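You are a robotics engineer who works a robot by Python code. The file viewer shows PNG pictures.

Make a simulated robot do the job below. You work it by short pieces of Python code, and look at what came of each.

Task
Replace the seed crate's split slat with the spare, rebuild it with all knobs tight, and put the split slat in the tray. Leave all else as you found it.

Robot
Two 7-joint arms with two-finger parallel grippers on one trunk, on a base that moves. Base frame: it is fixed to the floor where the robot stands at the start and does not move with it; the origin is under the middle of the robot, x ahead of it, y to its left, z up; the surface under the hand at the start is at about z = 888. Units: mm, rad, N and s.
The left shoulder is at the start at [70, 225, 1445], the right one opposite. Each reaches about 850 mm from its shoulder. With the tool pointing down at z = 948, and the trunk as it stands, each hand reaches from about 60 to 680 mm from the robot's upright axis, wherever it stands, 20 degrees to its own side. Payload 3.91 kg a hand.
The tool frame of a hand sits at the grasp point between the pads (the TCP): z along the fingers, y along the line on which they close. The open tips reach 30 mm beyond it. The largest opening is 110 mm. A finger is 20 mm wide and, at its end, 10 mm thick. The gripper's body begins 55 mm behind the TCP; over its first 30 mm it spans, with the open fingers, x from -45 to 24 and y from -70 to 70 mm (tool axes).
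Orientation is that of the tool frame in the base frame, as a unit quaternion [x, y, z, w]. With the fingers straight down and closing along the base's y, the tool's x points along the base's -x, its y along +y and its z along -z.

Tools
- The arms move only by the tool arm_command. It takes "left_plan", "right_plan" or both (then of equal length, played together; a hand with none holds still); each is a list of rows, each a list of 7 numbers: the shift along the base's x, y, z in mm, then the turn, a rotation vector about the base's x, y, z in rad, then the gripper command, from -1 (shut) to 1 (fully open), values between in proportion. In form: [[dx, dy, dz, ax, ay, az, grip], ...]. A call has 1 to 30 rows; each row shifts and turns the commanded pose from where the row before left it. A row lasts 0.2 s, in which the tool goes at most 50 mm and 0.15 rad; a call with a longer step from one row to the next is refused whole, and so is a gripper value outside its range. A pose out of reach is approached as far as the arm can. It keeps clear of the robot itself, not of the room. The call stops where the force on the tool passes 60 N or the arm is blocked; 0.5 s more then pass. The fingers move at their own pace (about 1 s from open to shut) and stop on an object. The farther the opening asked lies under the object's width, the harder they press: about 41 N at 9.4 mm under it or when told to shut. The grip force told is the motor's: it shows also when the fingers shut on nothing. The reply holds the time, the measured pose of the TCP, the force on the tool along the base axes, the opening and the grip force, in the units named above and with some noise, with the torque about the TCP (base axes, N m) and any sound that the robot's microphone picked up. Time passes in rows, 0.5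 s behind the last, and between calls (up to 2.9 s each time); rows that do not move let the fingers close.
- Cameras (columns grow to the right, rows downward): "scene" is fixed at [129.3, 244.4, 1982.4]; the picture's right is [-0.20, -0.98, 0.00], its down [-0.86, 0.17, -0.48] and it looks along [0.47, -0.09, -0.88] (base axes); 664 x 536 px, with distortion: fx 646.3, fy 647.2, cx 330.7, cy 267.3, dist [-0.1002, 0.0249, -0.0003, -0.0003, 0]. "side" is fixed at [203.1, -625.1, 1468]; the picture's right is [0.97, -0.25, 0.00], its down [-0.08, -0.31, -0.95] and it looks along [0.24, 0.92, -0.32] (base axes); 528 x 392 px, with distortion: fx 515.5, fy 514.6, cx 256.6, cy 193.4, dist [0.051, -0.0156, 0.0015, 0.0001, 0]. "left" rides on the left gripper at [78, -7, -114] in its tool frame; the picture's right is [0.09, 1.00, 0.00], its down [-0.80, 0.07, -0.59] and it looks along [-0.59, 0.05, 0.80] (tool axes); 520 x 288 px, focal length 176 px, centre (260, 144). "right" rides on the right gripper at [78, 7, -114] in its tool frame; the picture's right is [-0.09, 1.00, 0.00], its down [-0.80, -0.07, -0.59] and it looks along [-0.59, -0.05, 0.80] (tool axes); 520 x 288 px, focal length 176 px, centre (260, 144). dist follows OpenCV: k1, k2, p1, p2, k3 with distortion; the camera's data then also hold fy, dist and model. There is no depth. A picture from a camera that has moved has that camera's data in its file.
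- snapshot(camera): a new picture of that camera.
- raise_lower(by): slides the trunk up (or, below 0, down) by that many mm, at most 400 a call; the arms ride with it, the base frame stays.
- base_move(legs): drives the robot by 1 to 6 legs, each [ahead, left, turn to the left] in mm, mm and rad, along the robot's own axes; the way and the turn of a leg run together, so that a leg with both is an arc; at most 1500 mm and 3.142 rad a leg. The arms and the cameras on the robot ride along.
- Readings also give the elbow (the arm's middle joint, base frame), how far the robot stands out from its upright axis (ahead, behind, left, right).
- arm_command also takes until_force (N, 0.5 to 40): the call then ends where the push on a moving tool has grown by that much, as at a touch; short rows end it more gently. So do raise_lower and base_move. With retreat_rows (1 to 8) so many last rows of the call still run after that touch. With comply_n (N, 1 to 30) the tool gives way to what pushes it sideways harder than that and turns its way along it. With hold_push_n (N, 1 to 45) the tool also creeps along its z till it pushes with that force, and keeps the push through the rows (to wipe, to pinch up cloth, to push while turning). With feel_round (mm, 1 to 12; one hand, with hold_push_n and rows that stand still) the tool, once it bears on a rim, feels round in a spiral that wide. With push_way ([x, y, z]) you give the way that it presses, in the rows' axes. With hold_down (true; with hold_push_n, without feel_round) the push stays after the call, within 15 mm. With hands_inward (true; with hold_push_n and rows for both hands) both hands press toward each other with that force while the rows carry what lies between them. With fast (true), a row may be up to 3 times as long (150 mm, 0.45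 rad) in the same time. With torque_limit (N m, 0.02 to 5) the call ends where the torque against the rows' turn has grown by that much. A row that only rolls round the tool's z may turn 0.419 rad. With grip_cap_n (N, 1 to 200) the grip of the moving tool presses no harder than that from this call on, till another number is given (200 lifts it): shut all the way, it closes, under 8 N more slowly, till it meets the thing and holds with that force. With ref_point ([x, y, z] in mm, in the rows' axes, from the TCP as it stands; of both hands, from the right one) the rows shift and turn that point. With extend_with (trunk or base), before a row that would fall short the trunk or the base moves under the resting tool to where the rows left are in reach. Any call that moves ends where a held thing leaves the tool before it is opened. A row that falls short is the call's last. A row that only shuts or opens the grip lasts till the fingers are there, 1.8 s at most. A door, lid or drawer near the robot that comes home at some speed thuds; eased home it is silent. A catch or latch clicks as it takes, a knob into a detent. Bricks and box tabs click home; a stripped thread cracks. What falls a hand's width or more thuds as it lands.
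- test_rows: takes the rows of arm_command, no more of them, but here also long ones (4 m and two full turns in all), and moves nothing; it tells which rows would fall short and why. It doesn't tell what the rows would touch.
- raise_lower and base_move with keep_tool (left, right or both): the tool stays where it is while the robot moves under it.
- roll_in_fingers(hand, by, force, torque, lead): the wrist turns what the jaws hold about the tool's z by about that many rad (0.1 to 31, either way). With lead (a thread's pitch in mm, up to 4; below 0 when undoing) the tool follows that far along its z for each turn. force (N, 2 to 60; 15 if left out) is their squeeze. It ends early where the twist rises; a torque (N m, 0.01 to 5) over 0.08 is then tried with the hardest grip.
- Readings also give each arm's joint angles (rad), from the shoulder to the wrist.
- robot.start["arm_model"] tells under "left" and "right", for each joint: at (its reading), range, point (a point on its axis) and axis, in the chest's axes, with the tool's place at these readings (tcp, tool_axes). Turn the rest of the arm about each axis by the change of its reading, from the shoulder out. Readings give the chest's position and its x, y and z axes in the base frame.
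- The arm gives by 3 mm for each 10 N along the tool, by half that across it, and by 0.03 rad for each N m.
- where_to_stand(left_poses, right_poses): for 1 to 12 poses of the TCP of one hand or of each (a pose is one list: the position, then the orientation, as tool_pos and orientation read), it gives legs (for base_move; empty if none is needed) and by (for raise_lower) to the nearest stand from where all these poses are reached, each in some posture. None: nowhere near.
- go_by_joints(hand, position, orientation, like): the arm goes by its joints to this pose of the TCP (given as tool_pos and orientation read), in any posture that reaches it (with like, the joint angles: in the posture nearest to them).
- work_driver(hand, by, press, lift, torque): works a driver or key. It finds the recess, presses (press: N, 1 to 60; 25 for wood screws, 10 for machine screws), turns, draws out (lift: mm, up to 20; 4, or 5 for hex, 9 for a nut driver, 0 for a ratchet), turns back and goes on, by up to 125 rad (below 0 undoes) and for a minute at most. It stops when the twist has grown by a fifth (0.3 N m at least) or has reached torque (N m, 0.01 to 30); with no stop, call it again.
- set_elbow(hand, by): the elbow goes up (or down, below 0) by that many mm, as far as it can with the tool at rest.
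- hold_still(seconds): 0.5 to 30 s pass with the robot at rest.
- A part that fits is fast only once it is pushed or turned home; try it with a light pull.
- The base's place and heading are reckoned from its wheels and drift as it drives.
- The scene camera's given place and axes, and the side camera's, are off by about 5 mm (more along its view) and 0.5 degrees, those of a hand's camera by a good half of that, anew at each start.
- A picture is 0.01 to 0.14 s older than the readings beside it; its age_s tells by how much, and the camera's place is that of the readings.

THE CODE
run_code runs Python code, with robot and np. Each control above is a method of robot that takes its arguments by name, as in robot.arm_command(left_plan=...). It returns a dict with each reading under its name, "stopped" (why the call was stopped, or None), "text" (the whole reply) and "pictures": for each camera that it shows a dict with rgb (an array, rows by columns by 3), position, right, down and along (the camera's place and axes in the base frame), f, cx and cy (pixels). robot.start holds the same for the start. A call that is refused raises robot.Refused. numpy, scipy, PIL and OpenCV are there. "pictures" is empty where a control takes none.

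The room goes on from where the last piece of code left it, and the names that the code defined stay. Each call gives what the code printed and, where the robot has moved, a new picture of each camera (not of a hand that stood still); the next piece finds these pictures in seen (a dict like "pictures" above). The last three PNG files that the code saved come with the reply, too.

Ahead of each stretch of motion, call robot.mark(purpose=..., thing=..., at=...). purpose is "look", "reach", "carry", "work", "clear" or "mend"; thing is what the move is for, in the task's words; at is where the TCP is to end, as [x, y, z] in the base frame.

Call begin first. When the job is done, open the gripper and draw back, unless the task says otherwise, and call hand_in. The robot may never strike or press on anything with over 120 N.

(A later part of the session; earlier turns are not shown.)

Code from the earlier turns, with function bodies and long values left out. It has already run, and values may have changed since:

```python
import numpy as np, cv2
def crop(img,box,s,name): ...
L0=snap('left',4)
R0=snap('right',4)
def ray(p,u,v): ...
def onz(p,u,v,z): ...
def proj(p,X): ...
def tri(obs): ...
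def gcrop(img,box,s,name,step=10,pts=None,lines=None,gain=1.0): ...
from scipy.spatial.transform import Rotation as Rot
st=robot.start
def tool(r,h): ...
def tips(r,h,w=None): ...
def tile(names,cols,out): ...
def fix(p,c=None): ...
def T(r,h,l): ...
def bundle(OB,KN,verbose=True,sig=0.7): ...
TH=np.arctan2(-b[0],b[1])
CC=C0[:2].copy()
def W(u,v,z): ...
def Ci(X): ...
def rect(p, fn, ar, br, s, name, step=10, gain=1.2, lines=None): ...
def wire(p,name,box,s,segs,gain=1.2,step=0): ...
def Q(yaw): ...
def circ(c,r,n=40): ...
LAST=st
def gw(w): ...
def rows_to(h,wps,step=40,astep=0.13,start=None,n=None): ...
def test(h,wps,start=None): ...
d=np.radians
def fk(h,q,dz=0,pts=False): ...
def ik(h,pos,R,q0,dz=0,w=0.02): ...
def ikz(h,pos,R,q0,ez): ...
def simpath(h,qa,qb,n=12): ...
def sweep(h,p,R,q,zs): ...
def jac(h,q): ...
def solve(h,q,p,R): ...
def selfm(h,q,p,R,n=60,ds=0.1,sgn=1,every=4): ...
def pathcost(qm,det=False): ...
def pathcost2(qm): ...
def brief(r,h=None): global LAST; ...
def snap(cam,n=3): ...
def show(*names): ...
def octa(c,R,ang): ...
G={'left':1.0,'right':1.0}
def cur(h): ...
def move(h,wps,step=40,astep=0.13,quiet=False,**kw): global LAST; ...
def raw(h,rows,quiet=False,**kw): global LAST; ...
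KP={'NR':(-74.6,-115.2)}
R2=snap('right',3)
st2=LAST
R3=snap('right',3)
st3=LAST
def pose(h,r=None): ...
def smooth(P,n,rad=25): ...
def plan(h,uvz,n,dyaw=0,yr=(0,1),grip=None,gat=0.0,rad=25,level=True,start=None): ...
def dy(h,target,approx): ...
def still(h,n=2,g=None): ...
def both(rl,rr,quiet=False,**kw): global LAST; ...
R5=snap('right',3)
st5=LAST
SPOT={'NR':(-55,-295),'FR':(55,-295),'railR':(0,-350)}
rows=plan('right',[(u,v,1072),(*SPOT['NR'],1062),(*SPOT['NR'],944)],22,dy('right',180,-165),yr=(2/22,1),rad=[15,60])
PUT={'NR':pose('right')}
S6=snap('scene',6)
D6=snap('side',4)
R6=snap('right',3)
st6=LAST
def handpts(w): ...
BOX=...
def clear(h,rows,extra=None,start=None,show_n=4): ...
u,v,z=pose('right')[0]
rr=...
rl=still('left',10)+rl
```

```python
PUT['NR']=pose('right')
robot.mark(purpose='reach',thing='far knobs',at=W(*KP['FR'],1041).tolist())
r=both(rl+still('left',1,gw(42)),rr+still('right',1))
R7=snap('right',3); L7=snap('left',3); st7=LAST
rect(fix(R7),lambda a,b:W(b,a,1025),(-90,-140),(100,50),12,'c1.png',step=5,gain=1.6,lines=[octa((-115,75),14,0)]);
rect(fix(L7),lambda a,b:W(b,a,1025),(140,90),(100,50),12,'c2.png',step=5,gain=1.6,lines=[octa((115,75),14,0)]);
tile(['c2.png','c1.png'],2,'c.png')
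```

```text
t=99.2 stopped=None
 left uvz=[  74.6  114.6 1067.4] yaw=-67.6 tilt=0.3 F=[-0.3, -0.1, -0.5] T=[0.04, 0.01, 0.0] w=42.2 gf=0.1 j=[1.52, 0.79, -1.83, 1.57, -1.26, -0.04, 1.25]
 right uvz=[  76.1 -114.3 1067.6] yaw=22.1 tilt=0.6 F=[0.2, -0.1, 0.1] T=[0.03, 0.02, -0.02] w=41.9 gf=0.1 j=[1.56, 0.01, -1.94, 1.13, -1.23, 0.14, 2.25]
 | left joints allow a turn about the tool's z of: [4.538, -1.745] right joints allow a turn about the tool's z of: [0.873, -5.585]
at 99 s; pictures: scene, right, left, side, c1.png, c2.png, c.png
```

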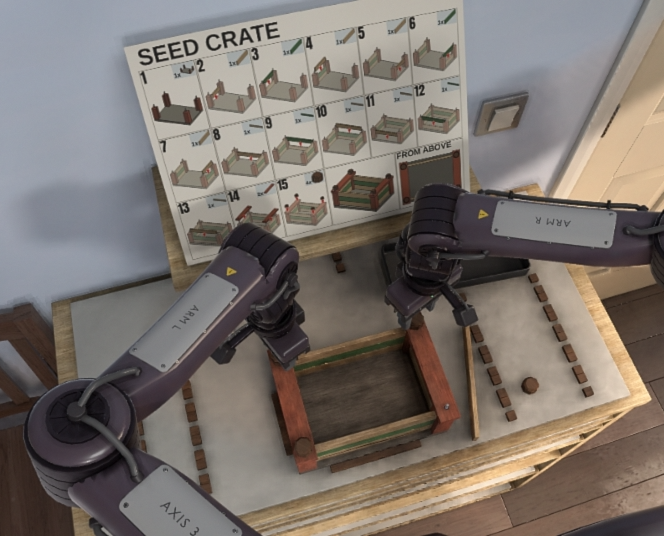

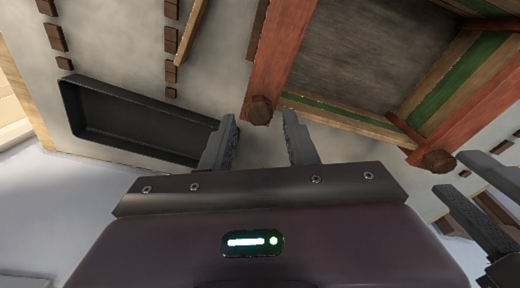

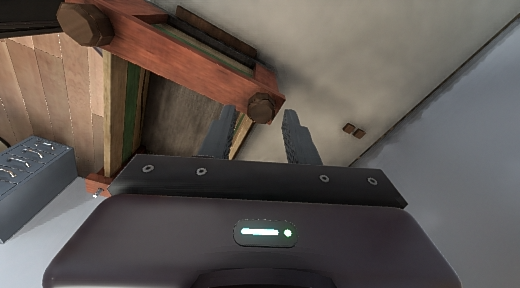

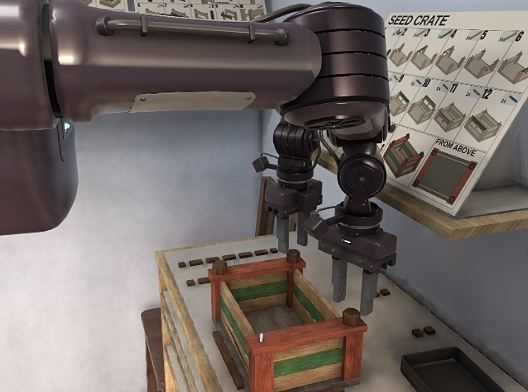

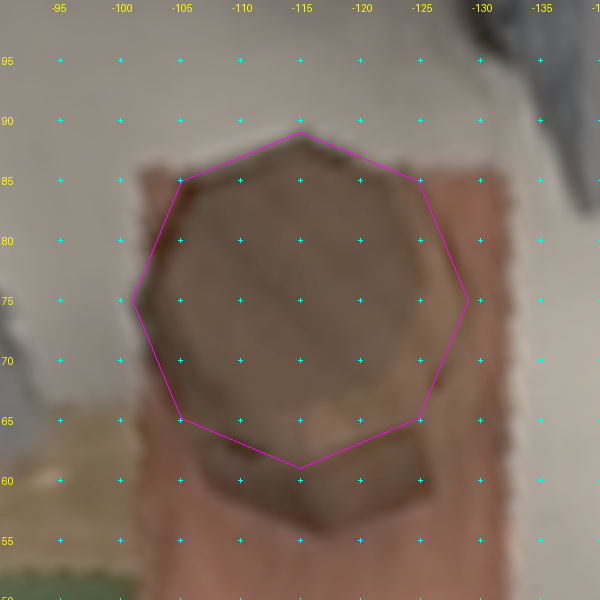

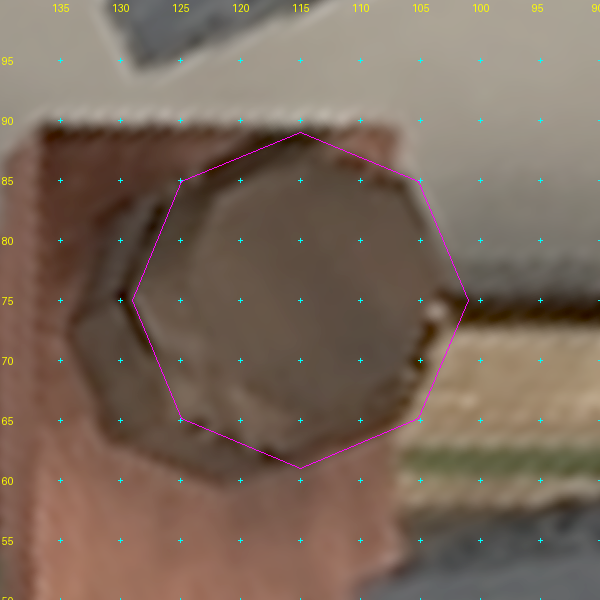

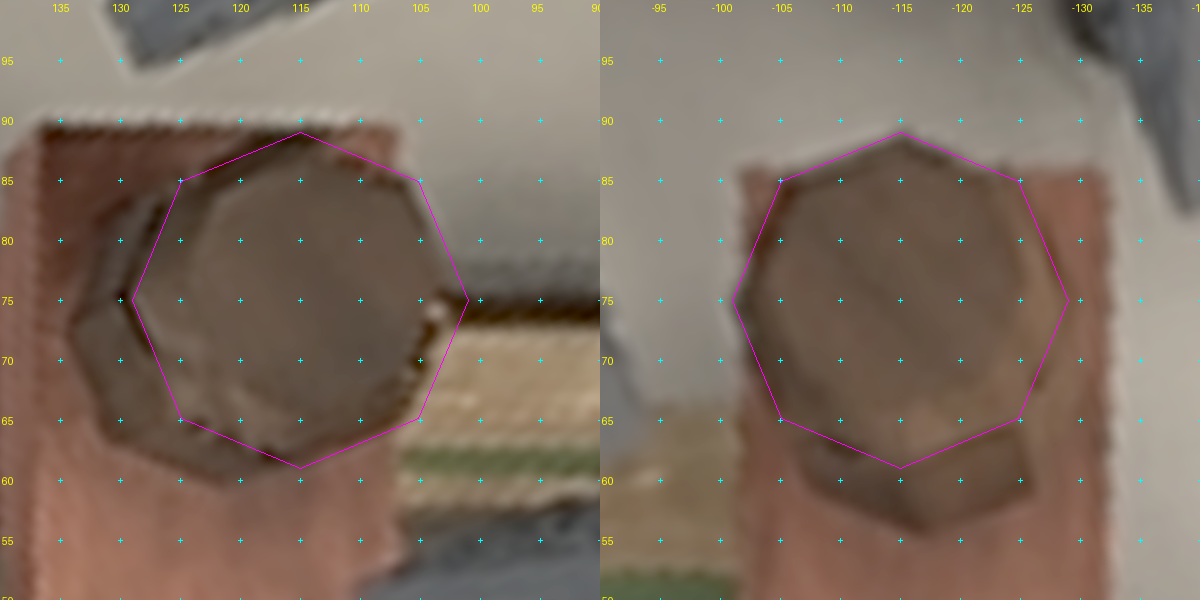

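```python
KP['FL']=(75.2,115.5)
rl=plan('left',[(*KP['FL'],1041)],4,dy('left',-67.5,0))+still('left',1); rr=plan('right',[(*KP['FR'],1041)],4,dy('right',22.5,0))+still('right',1)
r=both(rl,rr)
okk=all(np.linalg.norm(r[h+'_contact_force'])<6 for h in('left','right'))
if okk:
    robot.mark(purpose='work',thing='far knobs',at=W(*KP['FR'],1044).tolist())
    r=both(still('left',1,-1),still('right',1,-1))
    for a in (1.5,2,4):
        rows=[[0,0,0,0,0,d(a),-1]]
        r=both(rows,rows,quiet=True,torque_limit=1.0); print([(round(pose(h)[1],1),r[h+'_ft_torque'][2]) for h in('left','right')],r['stopped'])
    rows=[[0,0,0.06,0,0,d(82.5/4),-1]]*4
    r=both(rows,rows,torque_limit=0.8)
```

```text
t=100.3 stopped=None
 left uvz=[  73.8  116.2 1041.2] yaw=-67.5 tilt=0.3 F=[-0.1, 0.2, 1.5] T=[0.0, 0.04, -0.04] w=42.2 gf=0.2 j=[1.46, 0.77, -1.86, 1.52, -1.2, -0.06, 1.23]
 right uvz=[  73.8 -113.3 1041.4] yaw=22.6 tilt=0.3 F=[0.5, -1.3, -0.3] T=[0.0, 0.02, 0.01] w=41.9 gf=0.0 j=[1.5, 0.0, -1.97, 1.1, -1.18, 0.11, 2.22]
 | left joints allow a turn about the tool's z of: [4.538, -1.92] right joints allow a turn about the tool's z of: [1.047, -5.585]
t=101.5 stopped=None
 left uvz=[  75.1  116.  1040.3] yaw=-67.1 tilt=0.4 F=[-0.8, 1.8, 2.4] T=[0.2, -0.14, 0.05] w=25.9 gf=41.3 j=[1.46, 0.77, -1.86, 1.52, -1.2, -0.07, 1.23]
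 right uvz=[  75.8 -114.7 1040.9] yaw=22.7 tilt=0.2 F=[0.9, -2.7, 1.0] T=[0.15, 0.12, 0.06] w=25.6 gf=40.4 j=[1.5, -0.0, -1.97, 1.09, -1.18, 0.11, 2.22]
 | left joints allow a turn about the tool's z of: [4.538, -1.92] right joints allow a turn about the tool's z of: [1.047, -5.585]
[(np.float64(-66.0), -0.16), (np.float64(23.8), -0.2)] None
[(np.float64(-64.1), -0.15), (np.float64(25.7), -0.18)] None
[(np.float64(-59.8), -0.11), (np.float64(29.8), -0.13)] None
t=104.5 stopped=None
 left uvz=[  75.   115.4 1041.6] yaw=22.7 tilt=0.3 F=[-0.7, -0.1, 3.0] T=[0.05, -0.04, -0.01] w=25.9 gf=41.3 j=[1.3, 0.78, -1.63, 1.47, -1.3, -0.16, 2.73]
 right uvz=[  75.6 -114.4 1041.1] yaw=112.7 tilt=0.3 F=[1.3, -2.2, 2.5] T=[-0.02, -0.19, -0.02] w=25.6 gf=40.5 j=[1.62, -0.07, -2.22, 1.14, -0.98, 0.3, 0.81]
 | left joints allow a turn about the tool's z of: [6.109, -0.349] right joints allow a turn about the tool's z of: [2.618, -4.014]
at 104 s; pictures: scene, right, left, side
```

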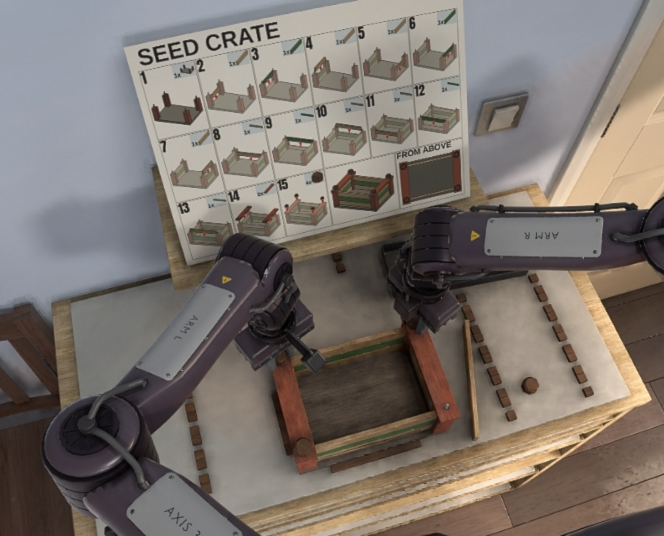

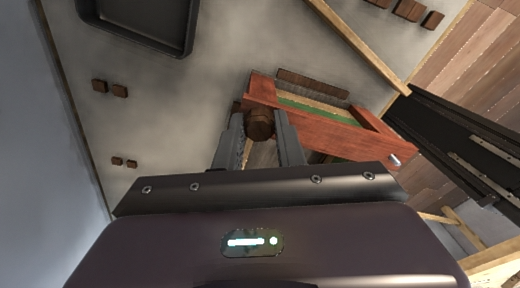

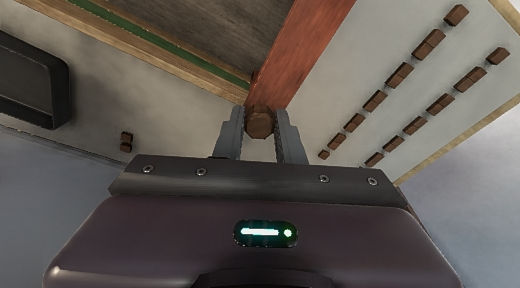

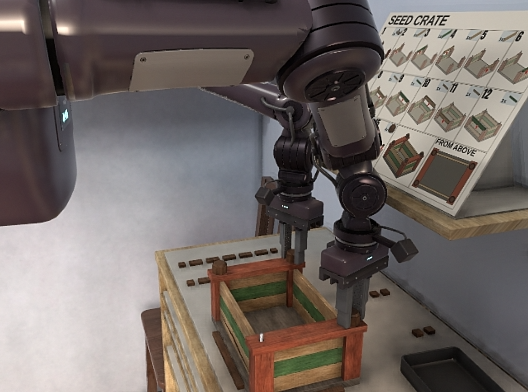

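```python
R8=snap('right',3); L8=snap('left',3); st8=LAST
def cycle_rows(deg,gopen=gw(38),gshut=gw(19),back=None):
    back=deg if back is None else back
    n=int(np.ceil(abs(deg)/23.5)); nb=int(np.ceil(abs(back)/23.5))
    return [[0,0,0,0,0,0,gopen]]+[[0,0,0,0,0,-d(back)/nb,gopen]]*nb+[[0,0,0,0,0,0,gshut]]+[[0,0,deg/360/n,0,0,d(deg)/n,gshut]]*n
rows=cycle_rows(135)
print(robot.test_rows(left_plan=rows,right_plan=rows)['text']); clear('left',rows,show_n=3); clear('right',rows,show_n=3)
def line(r): return ' | '.join('%s %s y%.1f F%s T%.2f w%.1f'%(h[0],pose(h,r)[0].round(1),pose(h,r)[1],r[h+'_contact_force'],r[h+'_ft_torque'][2],r[h+'_grip_width']) for h in('left','right'))+' t=%.1f %s'%(r['clock'],r['stopped'])
for i in range(8):
    r=both(rows,rows,quiet=True); print(i,line(r))
    if r['stopped'] or any(np.linalg.norm(r[h+'_contact_force'])>12 or abs(r[h+'_grip_width']-26)>1.5 for h in('left','right')): break
```

```text
every row is in reach
left clearance [('knobFL', (0.0, 7)), ('railL', (3.0, 6)), ('shelf', (11.5, 12))]
right clearance [('knobFR', (0.0, 7)), ('railR', (2.5, 1)), ('shelf', (10.8, 1))]
0 l [  74.9  117.3 1041.8] y23.1 F[2.3, 0.1, 3.2] T-0.07 w26.0 | r [  75.8 -114.9 1041.8] y112.8 F[2.3, -0.8, 0.0] T0.02 w25.9 t=108.8 None
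1 l [  76.5  116.9 1040. ] y23.0 F[4.8, -0.7, -0.1] T-0.04 w26.0 | r [  75.8 -114.9 1041.8] y113.0 F[1.5, 1.1, 1.0] T0.06 w25.9 t=114.0 None
2 l [  74.9  115.6 1040.8] y23.1 F[1.2, 0.8, 0.3] T-0.04 w26.0 | r [  75.8 -114.7 1042.3] y112.7 F[1.4, -0.1, 0.8] T-0.06 w25.9 t=119.5 None
3 l [  74.3  116.1 1042.1] y23.0 F[1.7, 1.2, 0.1] T-0.02 w26.0 | r [  75.2 -115.3 1042.4] y113.0 F[2.8, -0.1, -0.3] T-0.02 w25.9 t=124.1 None
4 l [  73.8  115.9 1042.4] y22.7 F[-0.4, -1.8, 1.2] T0.03 w26.2 | r [  76.3 -113.5 1043.7] y112.7 F[2.5, -1.0, 1.3] T0.00 w25.9 t=128.6 None
5 l [  74.7  115.7 1043.7] y22.7 F[1.2, 1.9, 1.3] T0.00 w26.2 | r [  77.1 -114.1 1043.9] y112.9 F[3.1, -1.7, 0.2] T-0.05 w25.9 t=133.2 None
6 l [  75.4  115.7 1044.1] y23.0 F[1.0, 0.7, -0.1] T-0.07 w26.1 | r [  75.5 -114.6 1044.6] y112.5 F[2.0, 0.7, 0.5] T-0.04 w25.9 t=137.9 None
7 l [  75.3  116.2 1044.2] y22.7 F[2.0, 0.0, 0.7] T-0.02 w26.1 | r [  75.2 -114.6 1044.4] y112.8 F[2.5, -0.1, -0.1] T-0.01 w25.9 t=142.3 None
at 142 s; pictures: scene, right, left, side
```

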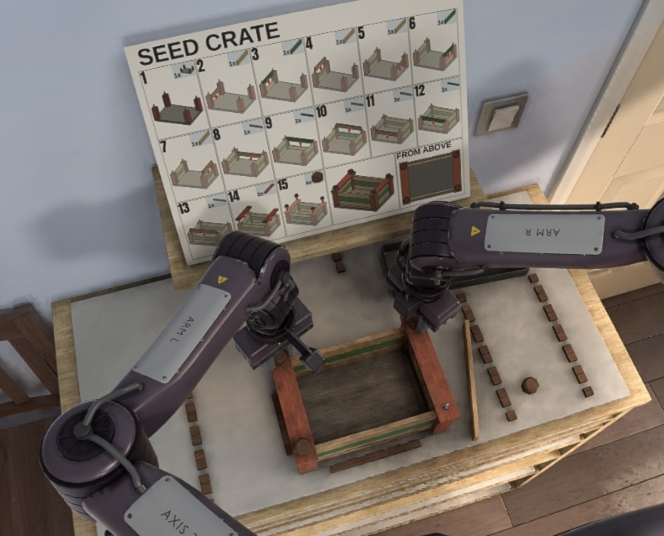

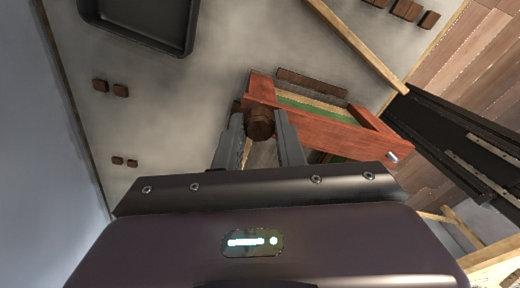

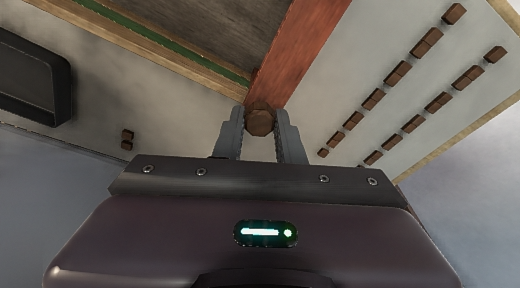

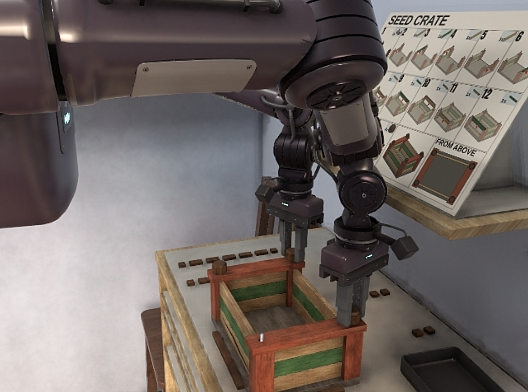

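```python
g=gw(19)
robot.mark(purpose='carry',thing='far knobs',at=W(*SPOT['FR'],931).tolist())
rows=[[0,0,1,0,0,0,g]]*4+[[0,0,3,0,0,0,g]]*4
r=both(rows,rows,until_force=3.0)
```

```text
t=143.5 stopped=stopped in row 4 (left hand): the force on the tool changed by as much as was asked; the commanded pose now lies on the row's line, as far along as the tool got
 left uvz=[  74.6  115.8 1047.6] yaw=22.8 tilt=0.3 F=[2.5, -0.7, 0.2] T=[0.01, -0.07, 0.0] w=26.1 gf=25.0 j=[1.28, 0.79, -1.57, 1.49, -1.34, -0.19, 2.73]
 right uvz=[  74.  -113.5 1048.5] yaw=112.7 tilt=0.4 F=[1.2, 1.5, 0.6] T=[0.0, -0.01, -0.04] w=25.9 gf=24.7 j=[1.61, -0.05, -2.15, 1.14, -1.05, 0.27, 0.78]
 | left joints allow a turn about the tool's z of: [6.109, -0.349] right joints allow a turn about the tool's z of: [2.618, -4.014] stopped in row 4 (left hand): the force on the tool changed by as much as was asked; the commanded pose now lies on the row's line, as far along as the tool got
at 144 s; pictures: scene, side
```

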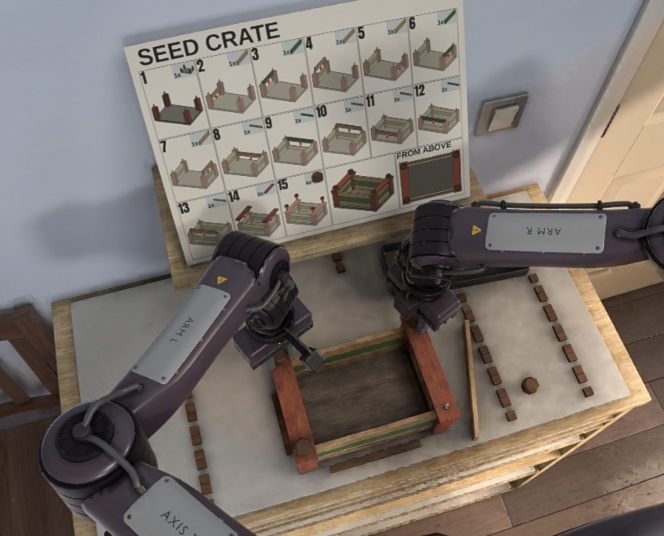

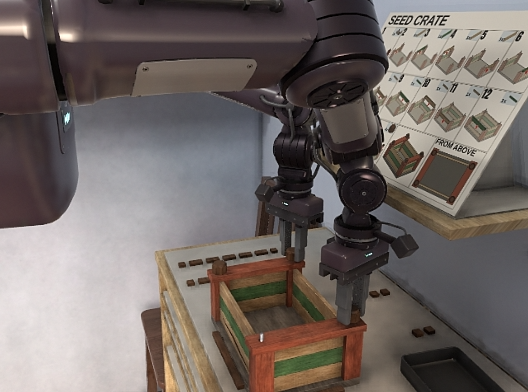

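```python
rows=[[0,0,3,0,0,0,g]]*5
r=both(rows,rows,until_force=7.0)
R9=snap('right',2); L9=snap('left',2)
gcrop(L9['rgb'],(210,70,320,170),7,'c0.png',gain=1.6);gcrop(R9['rgb'],(210,70,320,170),7,'c1.png',gain=1.6)
tile(['c0.png','c1.png'],2,'a.png')
```

```text
t=145.2 stopped=None
 left uvz=[  73.8  117.8 1061.3] yaw=22.6 tilt=0.2 F=[0.5, 0.0, 0.3] T=[0.03, 0.01, -0.01] w=26.1 gf=24.9 j=[1.32, 0.8, -1.6, 1.52, -1.36, -0.16, 2.75]
 right uvz=[  74.4 -114.9 1063.1] yaw=112.7 tilt=0.5 F=[-0.5, -0.1, 0.5] T=[-0.01, 0.01, -0.02] w=25.9 gf=25.1 j=[1.64, -0.04, -2.13, 1.17, -1.07, 0.28, 0.78]
 | left joints allow a turn about the tool's z of: [6.109, -0.175] right joints allow a turn about the tool's z of: [2.443, -4.014]
at 145 s; pictures: scene, right, left, side, c0.png, c1.png, a.png
```

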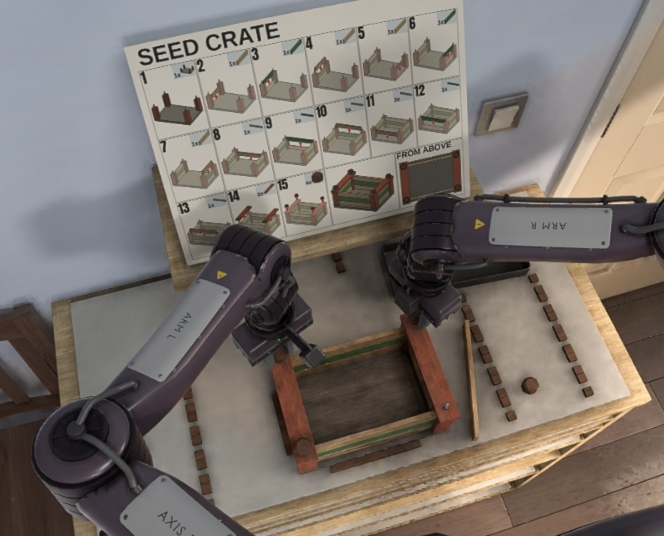

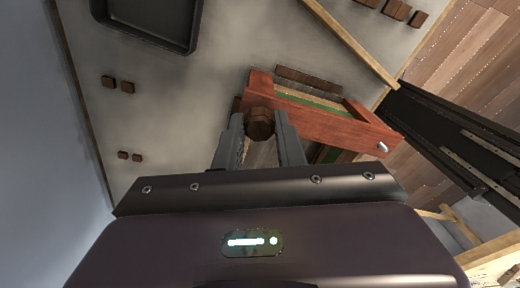

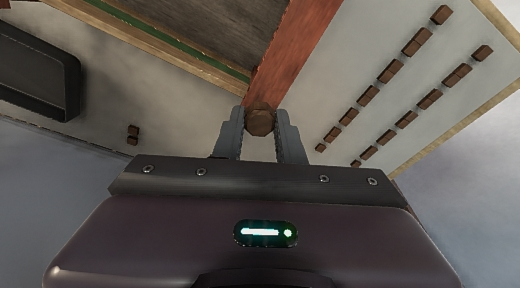

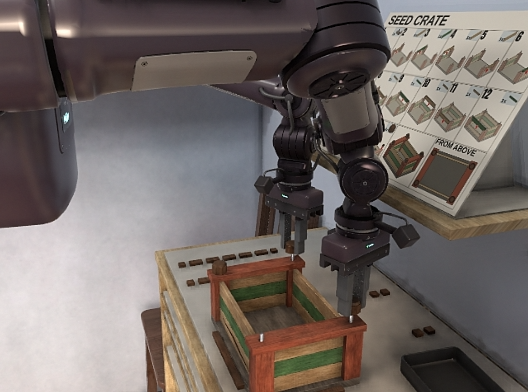

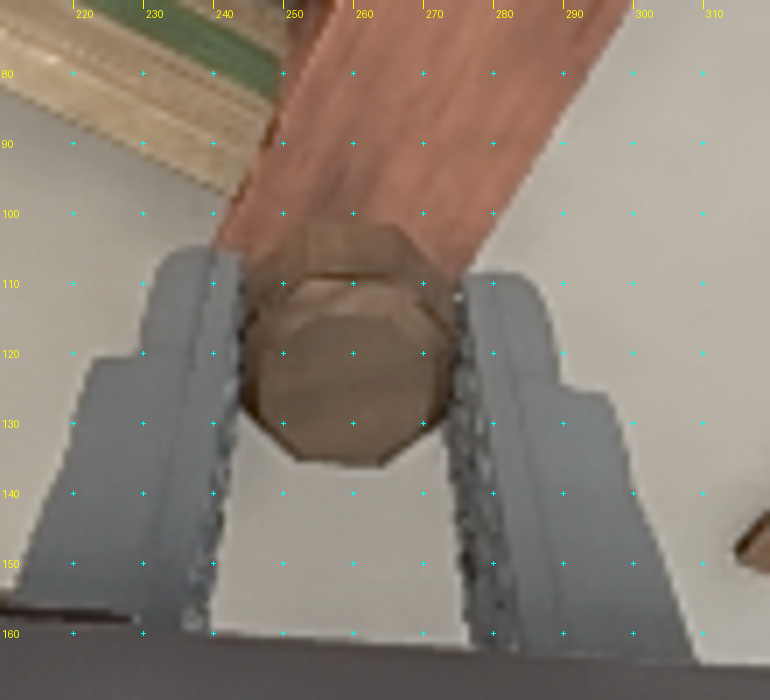

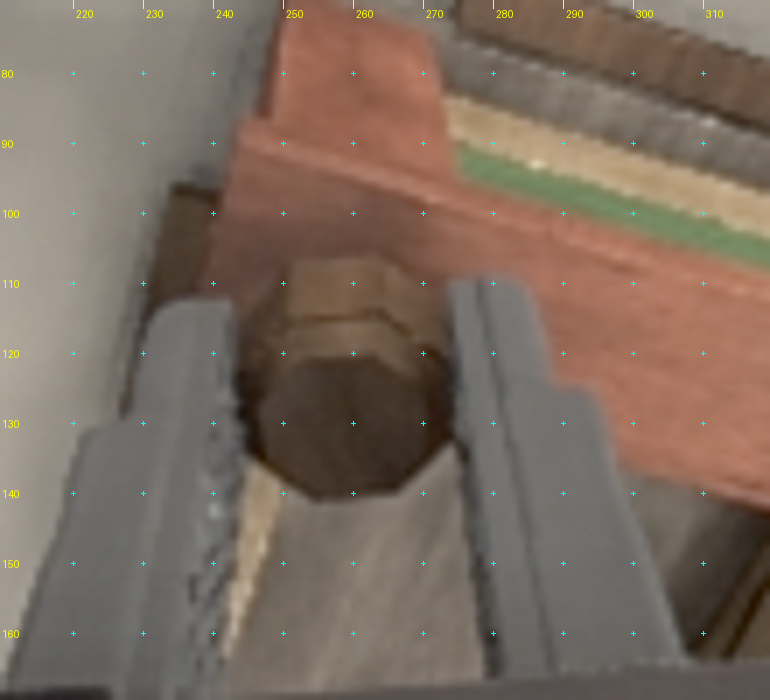

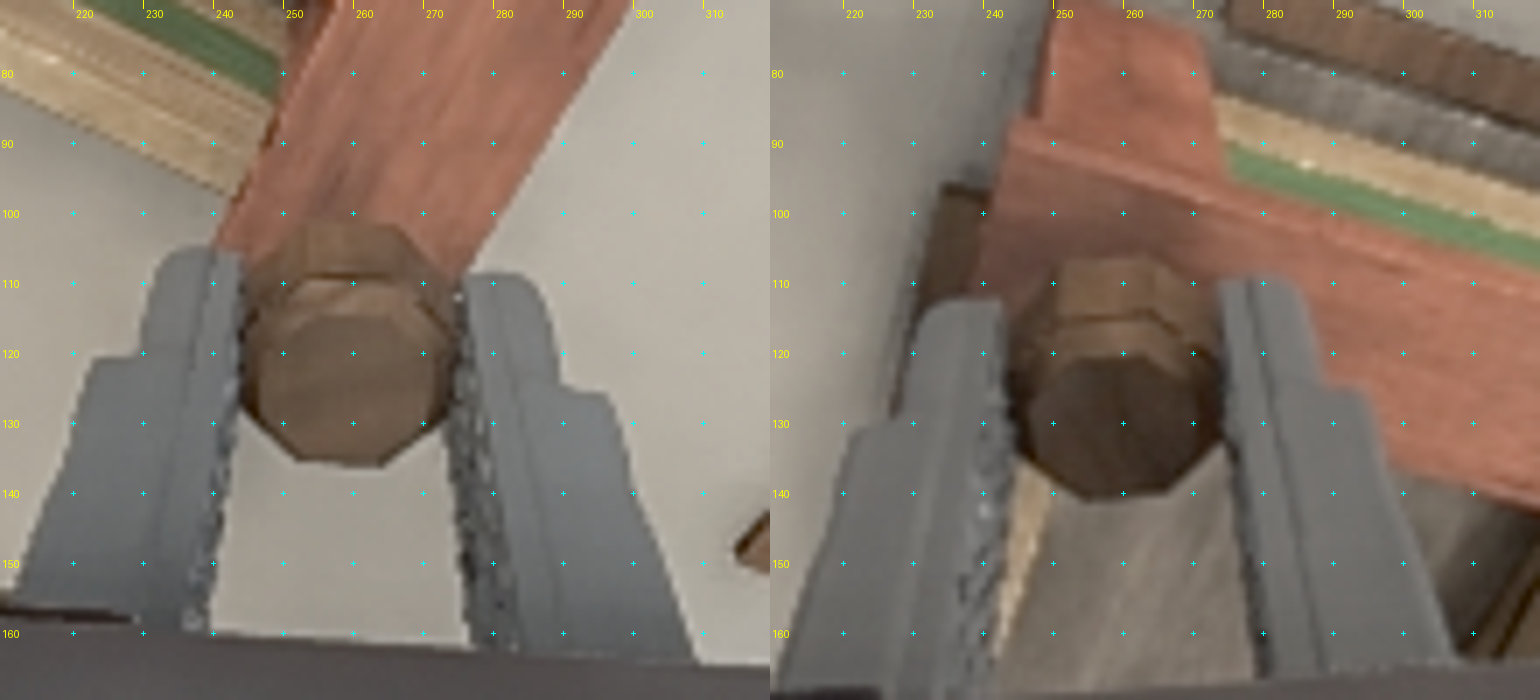

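```python
for n,(a,b) in dict(FR=(75,-115),FL=(75,115)).items(): BOX['knob'+n]=((a-3,a+3),(b-3,b+3),(1008,1022))
SPOT.update(FL=(92,328.5),NL=(25,328.5),railL=(0,207),FR=(55,-297))
ul,vl,zl=pose('left')[0]; ur,vr,zr=pose('right')[0]
rl=plan('left',[(ul,vl+8,1068),(*SPOT['FL'],1060),(*SPOT['FL'],937)],14,dy('left',-67.5,-90),yr=(0,13/14),rad=[6,70])
rr=plan('right',[(ur-2,vr-8,1069),(*SPOT['FR'],1060),(*SPOT['FR'],937)],14,dy('right',112.5,0),rad=[6,70])
clear('left',rl); clear('right',rr); print(robot.test_rows(left_plan=rl,right_plan=rr)['text'])
r=both(rl+still('left',1),rr+still('right',1))
rl=plan('left',[(*SPOT['FL'],930.0)],4); rr=plan('right',[(*SPOT['FR'],930.0)],4)
r=both(rl+still('left',2),rr+still('right',2))
```

```text
left clearance [('shelf', (11.5, 6)), ('knobFL', (13.3, 0)), ('railL', (26.0, 0)), ('card', (30.0, 5))]
right clearance [('shelf', (6.4, 0)), ('knobFR', (14.6, 0)), ('railR', (27.2, 0)), ('card', (36.9, 0))]
every row is in reach
t=148.3 stopped=None
 left uvz=[ 92.3 328.4 937.8] yaw=-67.3 tilt=0.4 F=[-0.1, -0.1, -0.2] T=[0.03, -0.02, 0.02] w=26.1 gf=24.2 j=[1.24, 0.87, -1.94, 0.97, -0.91, 0.15, 0.67]
 right uvz=[  55.2 -295.6  935.2] yaw=112.5 tilt=0.3 F=[-0.7, 0.0, -0.2] T=[-0.03, -0.03, -0.04] w=25.9 gf=24.9 j=[1.4, 0.36, -2.19, 1.2, -0.87, 0.07, 0.44]
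 | left joints allow a turn about the tool's z of: [4.014, -2.618] right joints allow a turn about the tool's z of: [5.76, -3.665]
t=149.6 stopped=None
 left uvz=[ 91.7 327.  932. ] yaw=-67.3 tilt=0.1 F=[-0.4, -0.7, 5.2] T=[0.01, -0.03, 0.01] w=26.1 gf=24.5 j=[1.22, 0.85, -1.95, 0.94, -0.91, 0.16, 0.67]
 right uvz=[  54.9 -297.8  931.5] yaw=112.5 tilt=0.2 F=[0.0, -0.2, -0.4] T=[-0.01, 0.01, 0.02] w=25.9 gf=24.6 j=[1.39, 0.36, -2.2, 1.19, -0.86, 0.07, 0.43]
 | left joints allow a turn about the tool's z of: [4.014, -2.793] right joints allow a turn about the tool's z of: [5.76, -3.665]
at 150 s; pictures: scene, right, left, side
```

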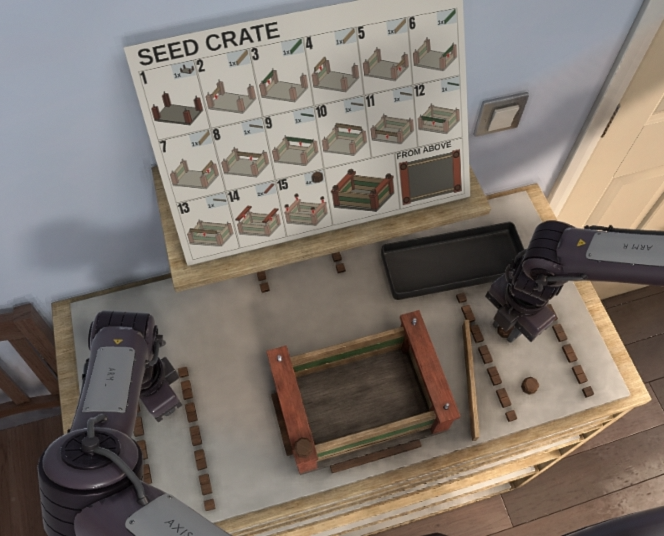

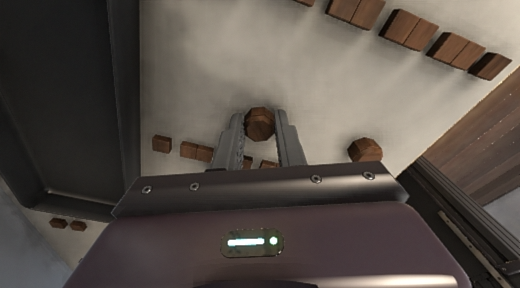

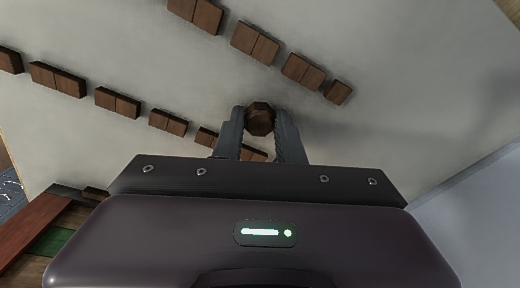

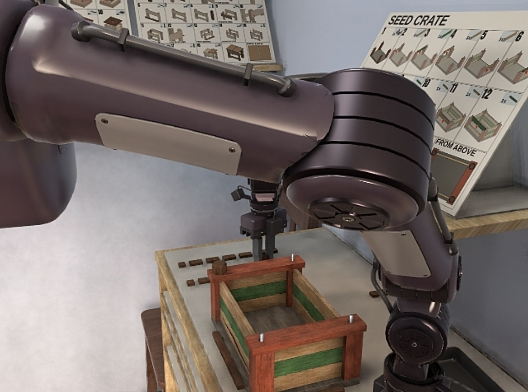

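```python
r=both([[0,0,0.8,0,0,0,g],[0,0,0,0,0,0,g],[0,0,0,0,0,0,gw(42)]],[[0,0,-1.3,0,0,0,g],[0,0,0,0,0,0,g],[0,0,0,0,0,0,gw(42)]])
PUT['FL']=pose('left'); PUT['FR']=pose('right')
R10=snap('right',2); L10=snap('left',2); S10=snap('scene',5); D10=snap('side',4); st10=LAST
ul,vl,zl=pose('left')[0]; ur,vr,zr=pose('right')[0]
robot.mark(purpose='reach',thing='near left knob and right rail',at=W(0,-115,1030).tolist())
rl=plan('left',[(ul,vl,1075),(*KP['NL'],1080),(*KP['NL'],1066)],14,dy('left',-112.5,-45),yr=(2/14,13/14),rad=[70,12])
rr=plan('right',[(ur,vr,1070),(0,-115,1075),(0,-115,1058)],14,dy('right',180,67),yr=(2/14,13/14),grip=gw(54),gat=0.3,rad=[70,12])
clear('left',rl); clear('right',rr); print(robot.test_rows(left_plan=rl,right_plan=rr)['text'])
```

```text
t=150.7 stopped=None
 left uvz=[ 92.3 326.9 929.6] yaw=-67.3 tilt=0.2 F=[0.5, 0.4, 0.5] T=[0.01, -0.01, -0.01] w=41.9 gf=0.0 j=[1.22, 0.85, -1.95, 0.94, -0.91, 0.16, 0.67]
 right uvz=[  54.6 -295.9  930.5] yaw=112.7 tilt=0.2 F=[0.6, 0.2, -0.1] T=[0.0, 0.02, 0.01] w=42.3 gf=0.1 j=[1.38, 0.36, -2.2, 1.18, -0.86, 0.07, 0.43]
 | left joints allow a turn about the tool's z of: [4.014, -2.793] right joints allow a turn about the tool's z of: [5.76, -3.665]
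left clearance [('knobNL', (9.4, 13)), ('shelf', (21.8, 6)), ('railL', (27.5, 13)), ('wallL', (38.0, 13))]
right clearance [('shelf', (10.9, 8)), ('railR', (21.9, 13)), ('wallR', (37.8, 13)), ('card', (41.5, 8))]
every row is in reach
at 151 s; pictures: scene, right, left, side
```

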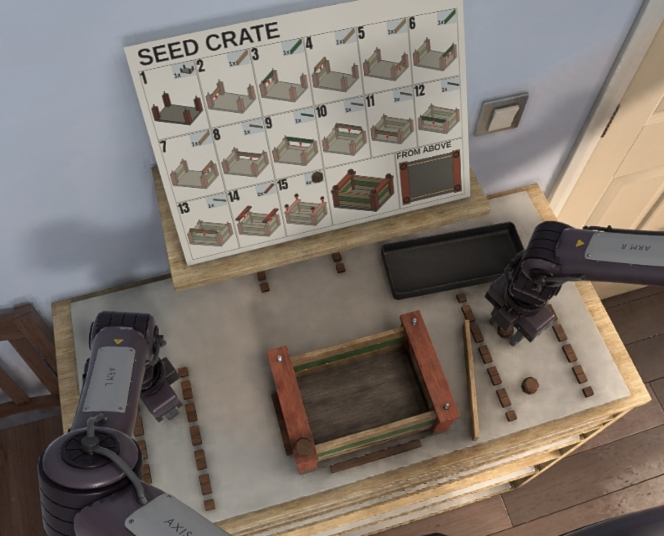

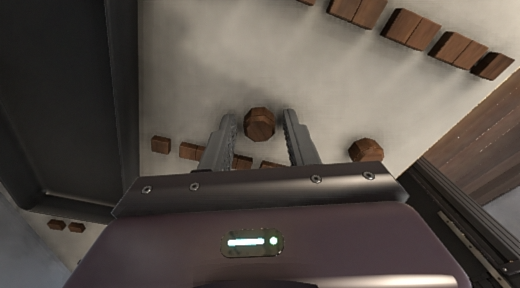

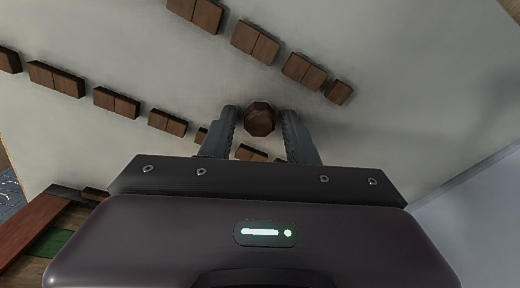

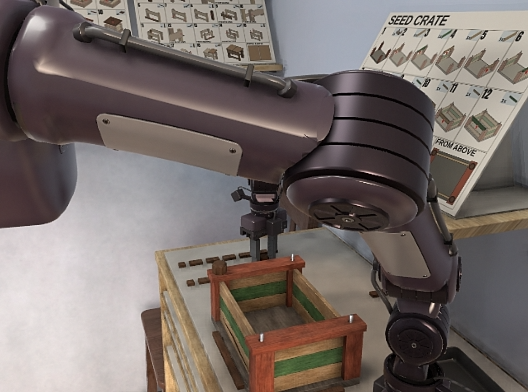

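```python
rs=[robot.snapshot(camera='right') for i in range(6)]
print(rs[0].keys())
print(np.array([q['pictures']['right']['position'] for q in rs]))
print(np.array([q['pictures']['right']['right'] for q in rs]))
print(LAST['right_tool_pos'],LAST['right_orientation'])
for P_,s_ in ((R0,st),(R2,st2),(R3,st3),(R5,st5),(R6,st6),(R7,st7),(R8,st8),(R10,st10)):
    t,R=tool(s_,'right'); print((R.T@(P_['position']-t)).round(1),(R.T@P_['along']).round(4),(R.T@P_['right']).round(4))
```

```text
dict_keys(['stopped', 'text', 'taken', 'pictures'])
[[ 548.3 -239.6 1043.8]
 [ 548.3 -239.6 1043.8]
 [ 548.3 -239.6 1043.8]
 [ 548.3 -239.6 1043.8]
 [ 548.3 -239.6 1043.8]
 [ 548.3 -239.6 1043.8]]
[[-9.25e-01 -3.80e-01  1.00e-04]
 [-9.25e-01 -3.80e-01  1.00e-04]
 [-9.25e-01 -3.80e-01  1.00e-04]
 [-9.25e-01 -3.80e-01  1.00e-04]
 [-9.25e-01 -3.80e-01  1.00e-04]
 [-9.25e-01 -3.80e-01  1.00e-04]]
[519.1, -165.8, 930.5] [0.855, -0.519, -0.001, 0.001]
[  76.2    8.  -112.6] [-0.5912 -0.0536  0.8047] [-0.0867  0.9962  0.0027]
[  79.1    8.1 -114.6] [-0.5918 -0.0541  0.8043] [-0.0871  0.9963  0.0029]
[  79.9    7.6 -115.6] [-0.5901 -0.0537  0.8055] [-0.0866  0.9962  0.0029]
[  79.3    5.2 -114.2] [-0.5929 -0.0494  0.8037] [-0.0852  0.9964 -0.0017]
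[  78.1    5.6 -114.5] [-0.5914 -0.0537  0.8046] [-0.0885  0.9961  0.0014]
[  78.     7.9 -114.6] [-0.5925 -0.0506  0.804 ] [-8.610e-02  9.963e-01 -8.000e-04]
[  76.9    7.8 -114.4] [-0.592  -0.0529  0.8042] [-0.087   0.9963  0.0017]
[  78.9    8.5 -113.3] [-0.5928 -0.0557  0.8033] [-0.0898  0.996   0.0027]
at 151 s; pictures: none, as the robot has not moved
```

```python
def mount(h):
    s=1 if h=='right' else -1; a=d(5)*s; al=np.arccos(0.8044)
    right=np.array([-np.sin(a),np.cos(a),0]); along=np.array([-np.sin(al)*np.cos(a),-np.sin(al)*np.sin(a),np.cos(al)]); down=np.cross(along,right)
    return np.array([78.,7*s,-114]),np.stack([right,down,along],1)
def camtool(p):
    m,Mm=mount(p['cam']); M=np.stack([p['right'],p['down'],p['along']],1); R=Rot.from_matrix(M@Mm.T)
    return np.array(p['position'])-R.apply(m),R
def desc(t,R):
    A=R.as_matrix(); z=A[:,2]; c,s=np.cos(TH),np.sin(TH)
    return 'uvz=%s yaw=%.2f lean(u,v)=%.2f,%.2f'%(Ci(t).round(1),np.degrees(np.arctan2(-A[0,1],A[1,1])-TH),np.degrees(c*z[0]+s*z[1]),np.degrees(-s*z[0]+c*z[1]))
E={'left':[],'right':[]}
for n,P_,s_ in (('R0',R0,st),('R2',R2,st2),('R3',R3,st3),('R5',R5,st5),('R6',R6,st6),('R7',R7,st7),('R8',R8,st8),('R10',R10,st10),('L0',L0,st),('L7',L7,st7),('L8',L8,st8),('L10',L10,st10)):
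    h=P_['cam']; t,R=camtool(P_); t2,R2_=tool(s_,h)
    print(n,desc(t,R),' || reading',desc(t2,Rot.from_matrix(R2_)))
```

```text
R0 uvz=[ -20.1 -202.6 1058.6] yaw=-4.79 lean(u,v)=-0.06,-0.14  || reading uvz=[ -21.9 -203.2 1060. ] yaw=-4.82 lean(u,v)=0.00,0.00
R2 uvz=[ -75.4 -114.7 1041.1] yaw=22.48 lean(u,v)=0.17,-0.14  || reading uvz=[ -74.1 -115.  1040.5] yaw=22.48 lean(u,v)=0.11,0.02
R3 uvz=[ -75.3 -112.7 1042.8] yaw=-66.79 lean(u,v)=-0.01,-0.08  || reading uvz=[ -74.8 -114.7 1041.4] yaw=-66.82 lean(u,v)=0.19,-0.13
R5 uvz=[ -77.  -114.  1049.7] yaw=-15.37 lean(u,v)=0.54,-0.01  || reading uvz=[ -75.4 -113.  1049.4] yaw=-15.48 lean(u,v)=0.45,-0.08
R6 uvz=[ -55.5 -296.4  931.1] yaw=-179.97 lean(u,v)=-0.23,-0.37  || reading uvz=[ -55.6 -298.1  930.6] yaw=-179.89 lean(u,v)=-0.25,-0.45
R7 uvz=[  75.8 -113.3 1068.2] yaw=22.20 lean(u,v)=-0.11,-0.55  || reading uvz=[  76.1 -114.3 1067.6] yaw=22.15 lean(u,v)=-0.14,-0.60
R8 uvz=[  74.6 -113.7 1041.5] yaw=112.68 lean(u,v)=-0.17,0.09  || reading uvz=[  75.6 -114.4 1041.1] yaw=112.67 lean(u,v)=-0.25,0.04
R10 uvz=[  54.  -296.9  930. ] yaw=112.52 lean(u,v)=-0.04,0.12  || reading uvz=[  54.6 -295.9  930.5] yaw=112.67 lean(u,v)=-0.16,-0.03
L0 uvz=[  39.8  263.8 1080.4] yaw=-4.67 lean(u,v)=-0.05,-0.03  || reading uvz=[  39.5  262.5 1080.7] yaw=-4.82 lean(u,v)=-0.11,0.01
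L7 uvz=[  75.1  115.4 1065. ] yaw=-67.59 lean(u,v)=-0.02,-0.32  || reading uvz=[  74.6  114.6 1067.4] yaw=-67.65 lean(u,v)=-0.04,-0.25
L8 uvz=[  74.8  114.6 1041.2] yaw=22.73 lean(u,v)=-0.28,-0.02  || reading uvz=[  75.   115.4 1041.6] yaw=22.73 lean(u,v)=-0.24,0.08
L10 uvz=[ 93.4 326.7 929.1] yaw=-67.20 lean(u,v)=-0.00,0.10  || reading uvz=[ 92.3 326.9 929.6] yaw=-67.33 lean(u,v)=-0.03,0.16
at 151 s; pictures: none, as the robot has not moved
```

```python
EST={h:[(np.array(LAST[h+'_tool_pos'])+camtool(P_)[0])/2,np.ones(3)*0.28] for h,P_ in(('left',L10),('right',R10))}
def upd(h,meas,F=None):
    e,v=EST[h]; m=np.array(meas,float); Rv=np.ones(3)*0.56
    if F is not None and np.linalg.norm(F)>2.5:
        k=np.array([.15,.15,.3]); m=m-k*np.array(F); Rv=Rv+(0.4*k*np.abs(F))**2
    K_=v/(v+Rv); EST[h]=[e+K_*(m-e),v*(1-K_)]
def after(r,plans):
    global LAST; LAST=r
    for h in('left','right'):
        rows=plans.get(h)
        if rows is not None:
            A=np.array(rows)[:,:3]; S=A.sum(0); L=np.linalg.norm(A,axis=1).sum(); G[h]=rows[-1][6]
            EST[h][0]=EST[h][0]+S; EST[h][1]=EST[h][1]+0.01+(0.002*L)**2
            if r['stopped'] or plans.get('soft'): EST[h][1]=EST[h][1]+np.where(np.abs(A).sum(0)>0.5,1e4,0.02)
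            if plans.get('soft'): EST[h][1]=EST[h][1]+np.array(plans['soft'])
        upd(h,r[h+'_tool_pos'],r[h+'_contact_force'])
def cur(h): return [EST[h][0].copy(),Rot.from_quat(LAST[h+'_orientation']),G[h]]
def pose(h,r=None):
    p,R=tool(LAST if r is None else r,h)
    if r is None: p=EST[h][0]
    return Ci(p),np.degrees(np.arctan2(-R[0,1],R[1,1])-TH)
def brief(r,h=None):
    s='t=%.1f stopped=%s'%(r['clock'],r['stopped'])
    for hh in ([h] if h else ['left','right']):
        p,R=tool(r,hh)
        s+='\n %s est=%s read %s F=%s T=%s w=%.1f gf=%.0f j=%s'%(hh,Ci(EST[hh][0]).round(1),desc(p,Rot.from_matrix(R)),r[hh+'_contact_force'],r[hh+'_ft_torque'],r[hh+'_grip_width'],r[hh+'_gripper_force'],np.round(r[hh+'_joint angles'],2).tolist())
    print(s)
    extra=[l for l in r['text'].split('\n') if not l.startswith(('left','right','clock','trunk','robot x','stands','chest','stopped in'))]
    if extra: print(' |',' '.join(extra))
fl=lambda rows:[[float(x) for x in q] for q in rows]
def raw(h,rows,quiet=False,soft=None,**kw):
    rows=fl(rows); r=robot.arm_command(**{h+'_plan':rows},**kw); after(r,{h:rows,'soft':soft})
    if not quiet: brief(r,h)
    return r
def both(rl,rr,quiet=False,soft=None,**kw):
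    n=max(len(rl),len(rr))
    rl=fl(list(rl)+[[0,0,0,0,0,0,rl[-1][6]]]*(n-len(rl))); rr=fl(list(rr)+[[0,0,0,0,0,0,rr[-1][6]]]*(n-len(rr)))
    r=robot.arm_command(left_plan=rl,right_plan=rr,**kw); after(r,{'left':rl,'right':rr,'soft':soft})
    if not quiet: brief(r)
    return r
VIEWS={}
def look(h,name,n=3):
    p=snap(h,n); t,R=camtool(p); upd(h,t,LAST[h+'_contact_force'])
    F=np.array(LAST[h+'_contact_force']); off=np.array([.15,.15,.3])*F if np.linalg.norm(F)>2.5 else 0
    p['position']=p['position']+(EST[h][0]+off-t); p['w']=LAST[h+'_grip_width']; VIEWS[name]=p
    return p
PUT['FL']=pose('left'); PUT['FR']=pose('right')
ul,vl,zl=pose('left')[0]; ur,vr,zr=pose('right')[0]
rl=plan('left',[(ul,vl,1075),(*KP['NL'],1080),(*KP['NL'],1066)],14,dy('left',-112.5,-45),yr=(2/14,13/14),rad=[70,12])
rr=plan('right',[(ur,vr,975),(10,-270,1065),(0,-115,1075),(0,-115,1058)],14,dy('right',180,67),yr=(2/14,13/14),grip=gw(54),gat=0.3,rad=[25,60,12])
clear('left',rl); clear('right',rr)
r=both(rl+still('left',1),rr+still('right',1,gw(54)))
R11=look('right','R11'); L11=look('left','L11')
rect(fix(R11),lambda a,b:W(b,a,1008.5),(-80,-150),(110,-60),6,'c1.png',step=10,gain=1.5);
rect(fix(L11),lambda a,b:W(b,a,1025),(140,90),(-50,-100),12,'c2.png',step=5,gain=1.6,lines=[octa((115,-75),14,0)]);
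tile(['c2.png','c1.png'],2,'c.png')
```

```text
left clearance [('knobNL', (9.4, 13)), ('shelf', (21.5, 6)), ('railL', (27.5, 13)), ('wallL', (38.0, 13))]
right clearance [('railR', (21.9, 13)), ('shelf', (33.2, 9)), ('wallR', (37.8, 13)), ('spare2', (43.0, 0))]
t=154.0 stopped=None
 left est=[ -75.2  114.7 1067.7] read uvz=[ -75.3  114.5 1068.7] yaw=-112.79 lean(u,v)=-0.22,0.14 F=[0.5, -0.7, -0.8] T=[0.03, 0.03, -0.01] w=42.2 gf=0 j=[1.54, 1.04, -1.96, 2.14, -1.22, -0.24, 0.75]
 right est=[   1.1 -116.3 1057. ] read uvz=[   2.  -117.5 1056.2] yaw=-179.77 lean(u,v)=-0.34,0.13 F=[1.1, -1.0, 0.2] T=[0.02, 0.02, 0.01] w=54.0 gf=0 j=[1.71, 0.05, -2.18, 1.53, -0.98, 0.16, -0.17]
at 154 s; pictures: scene, right, left, side, c1.png, c2.png, c.png
```

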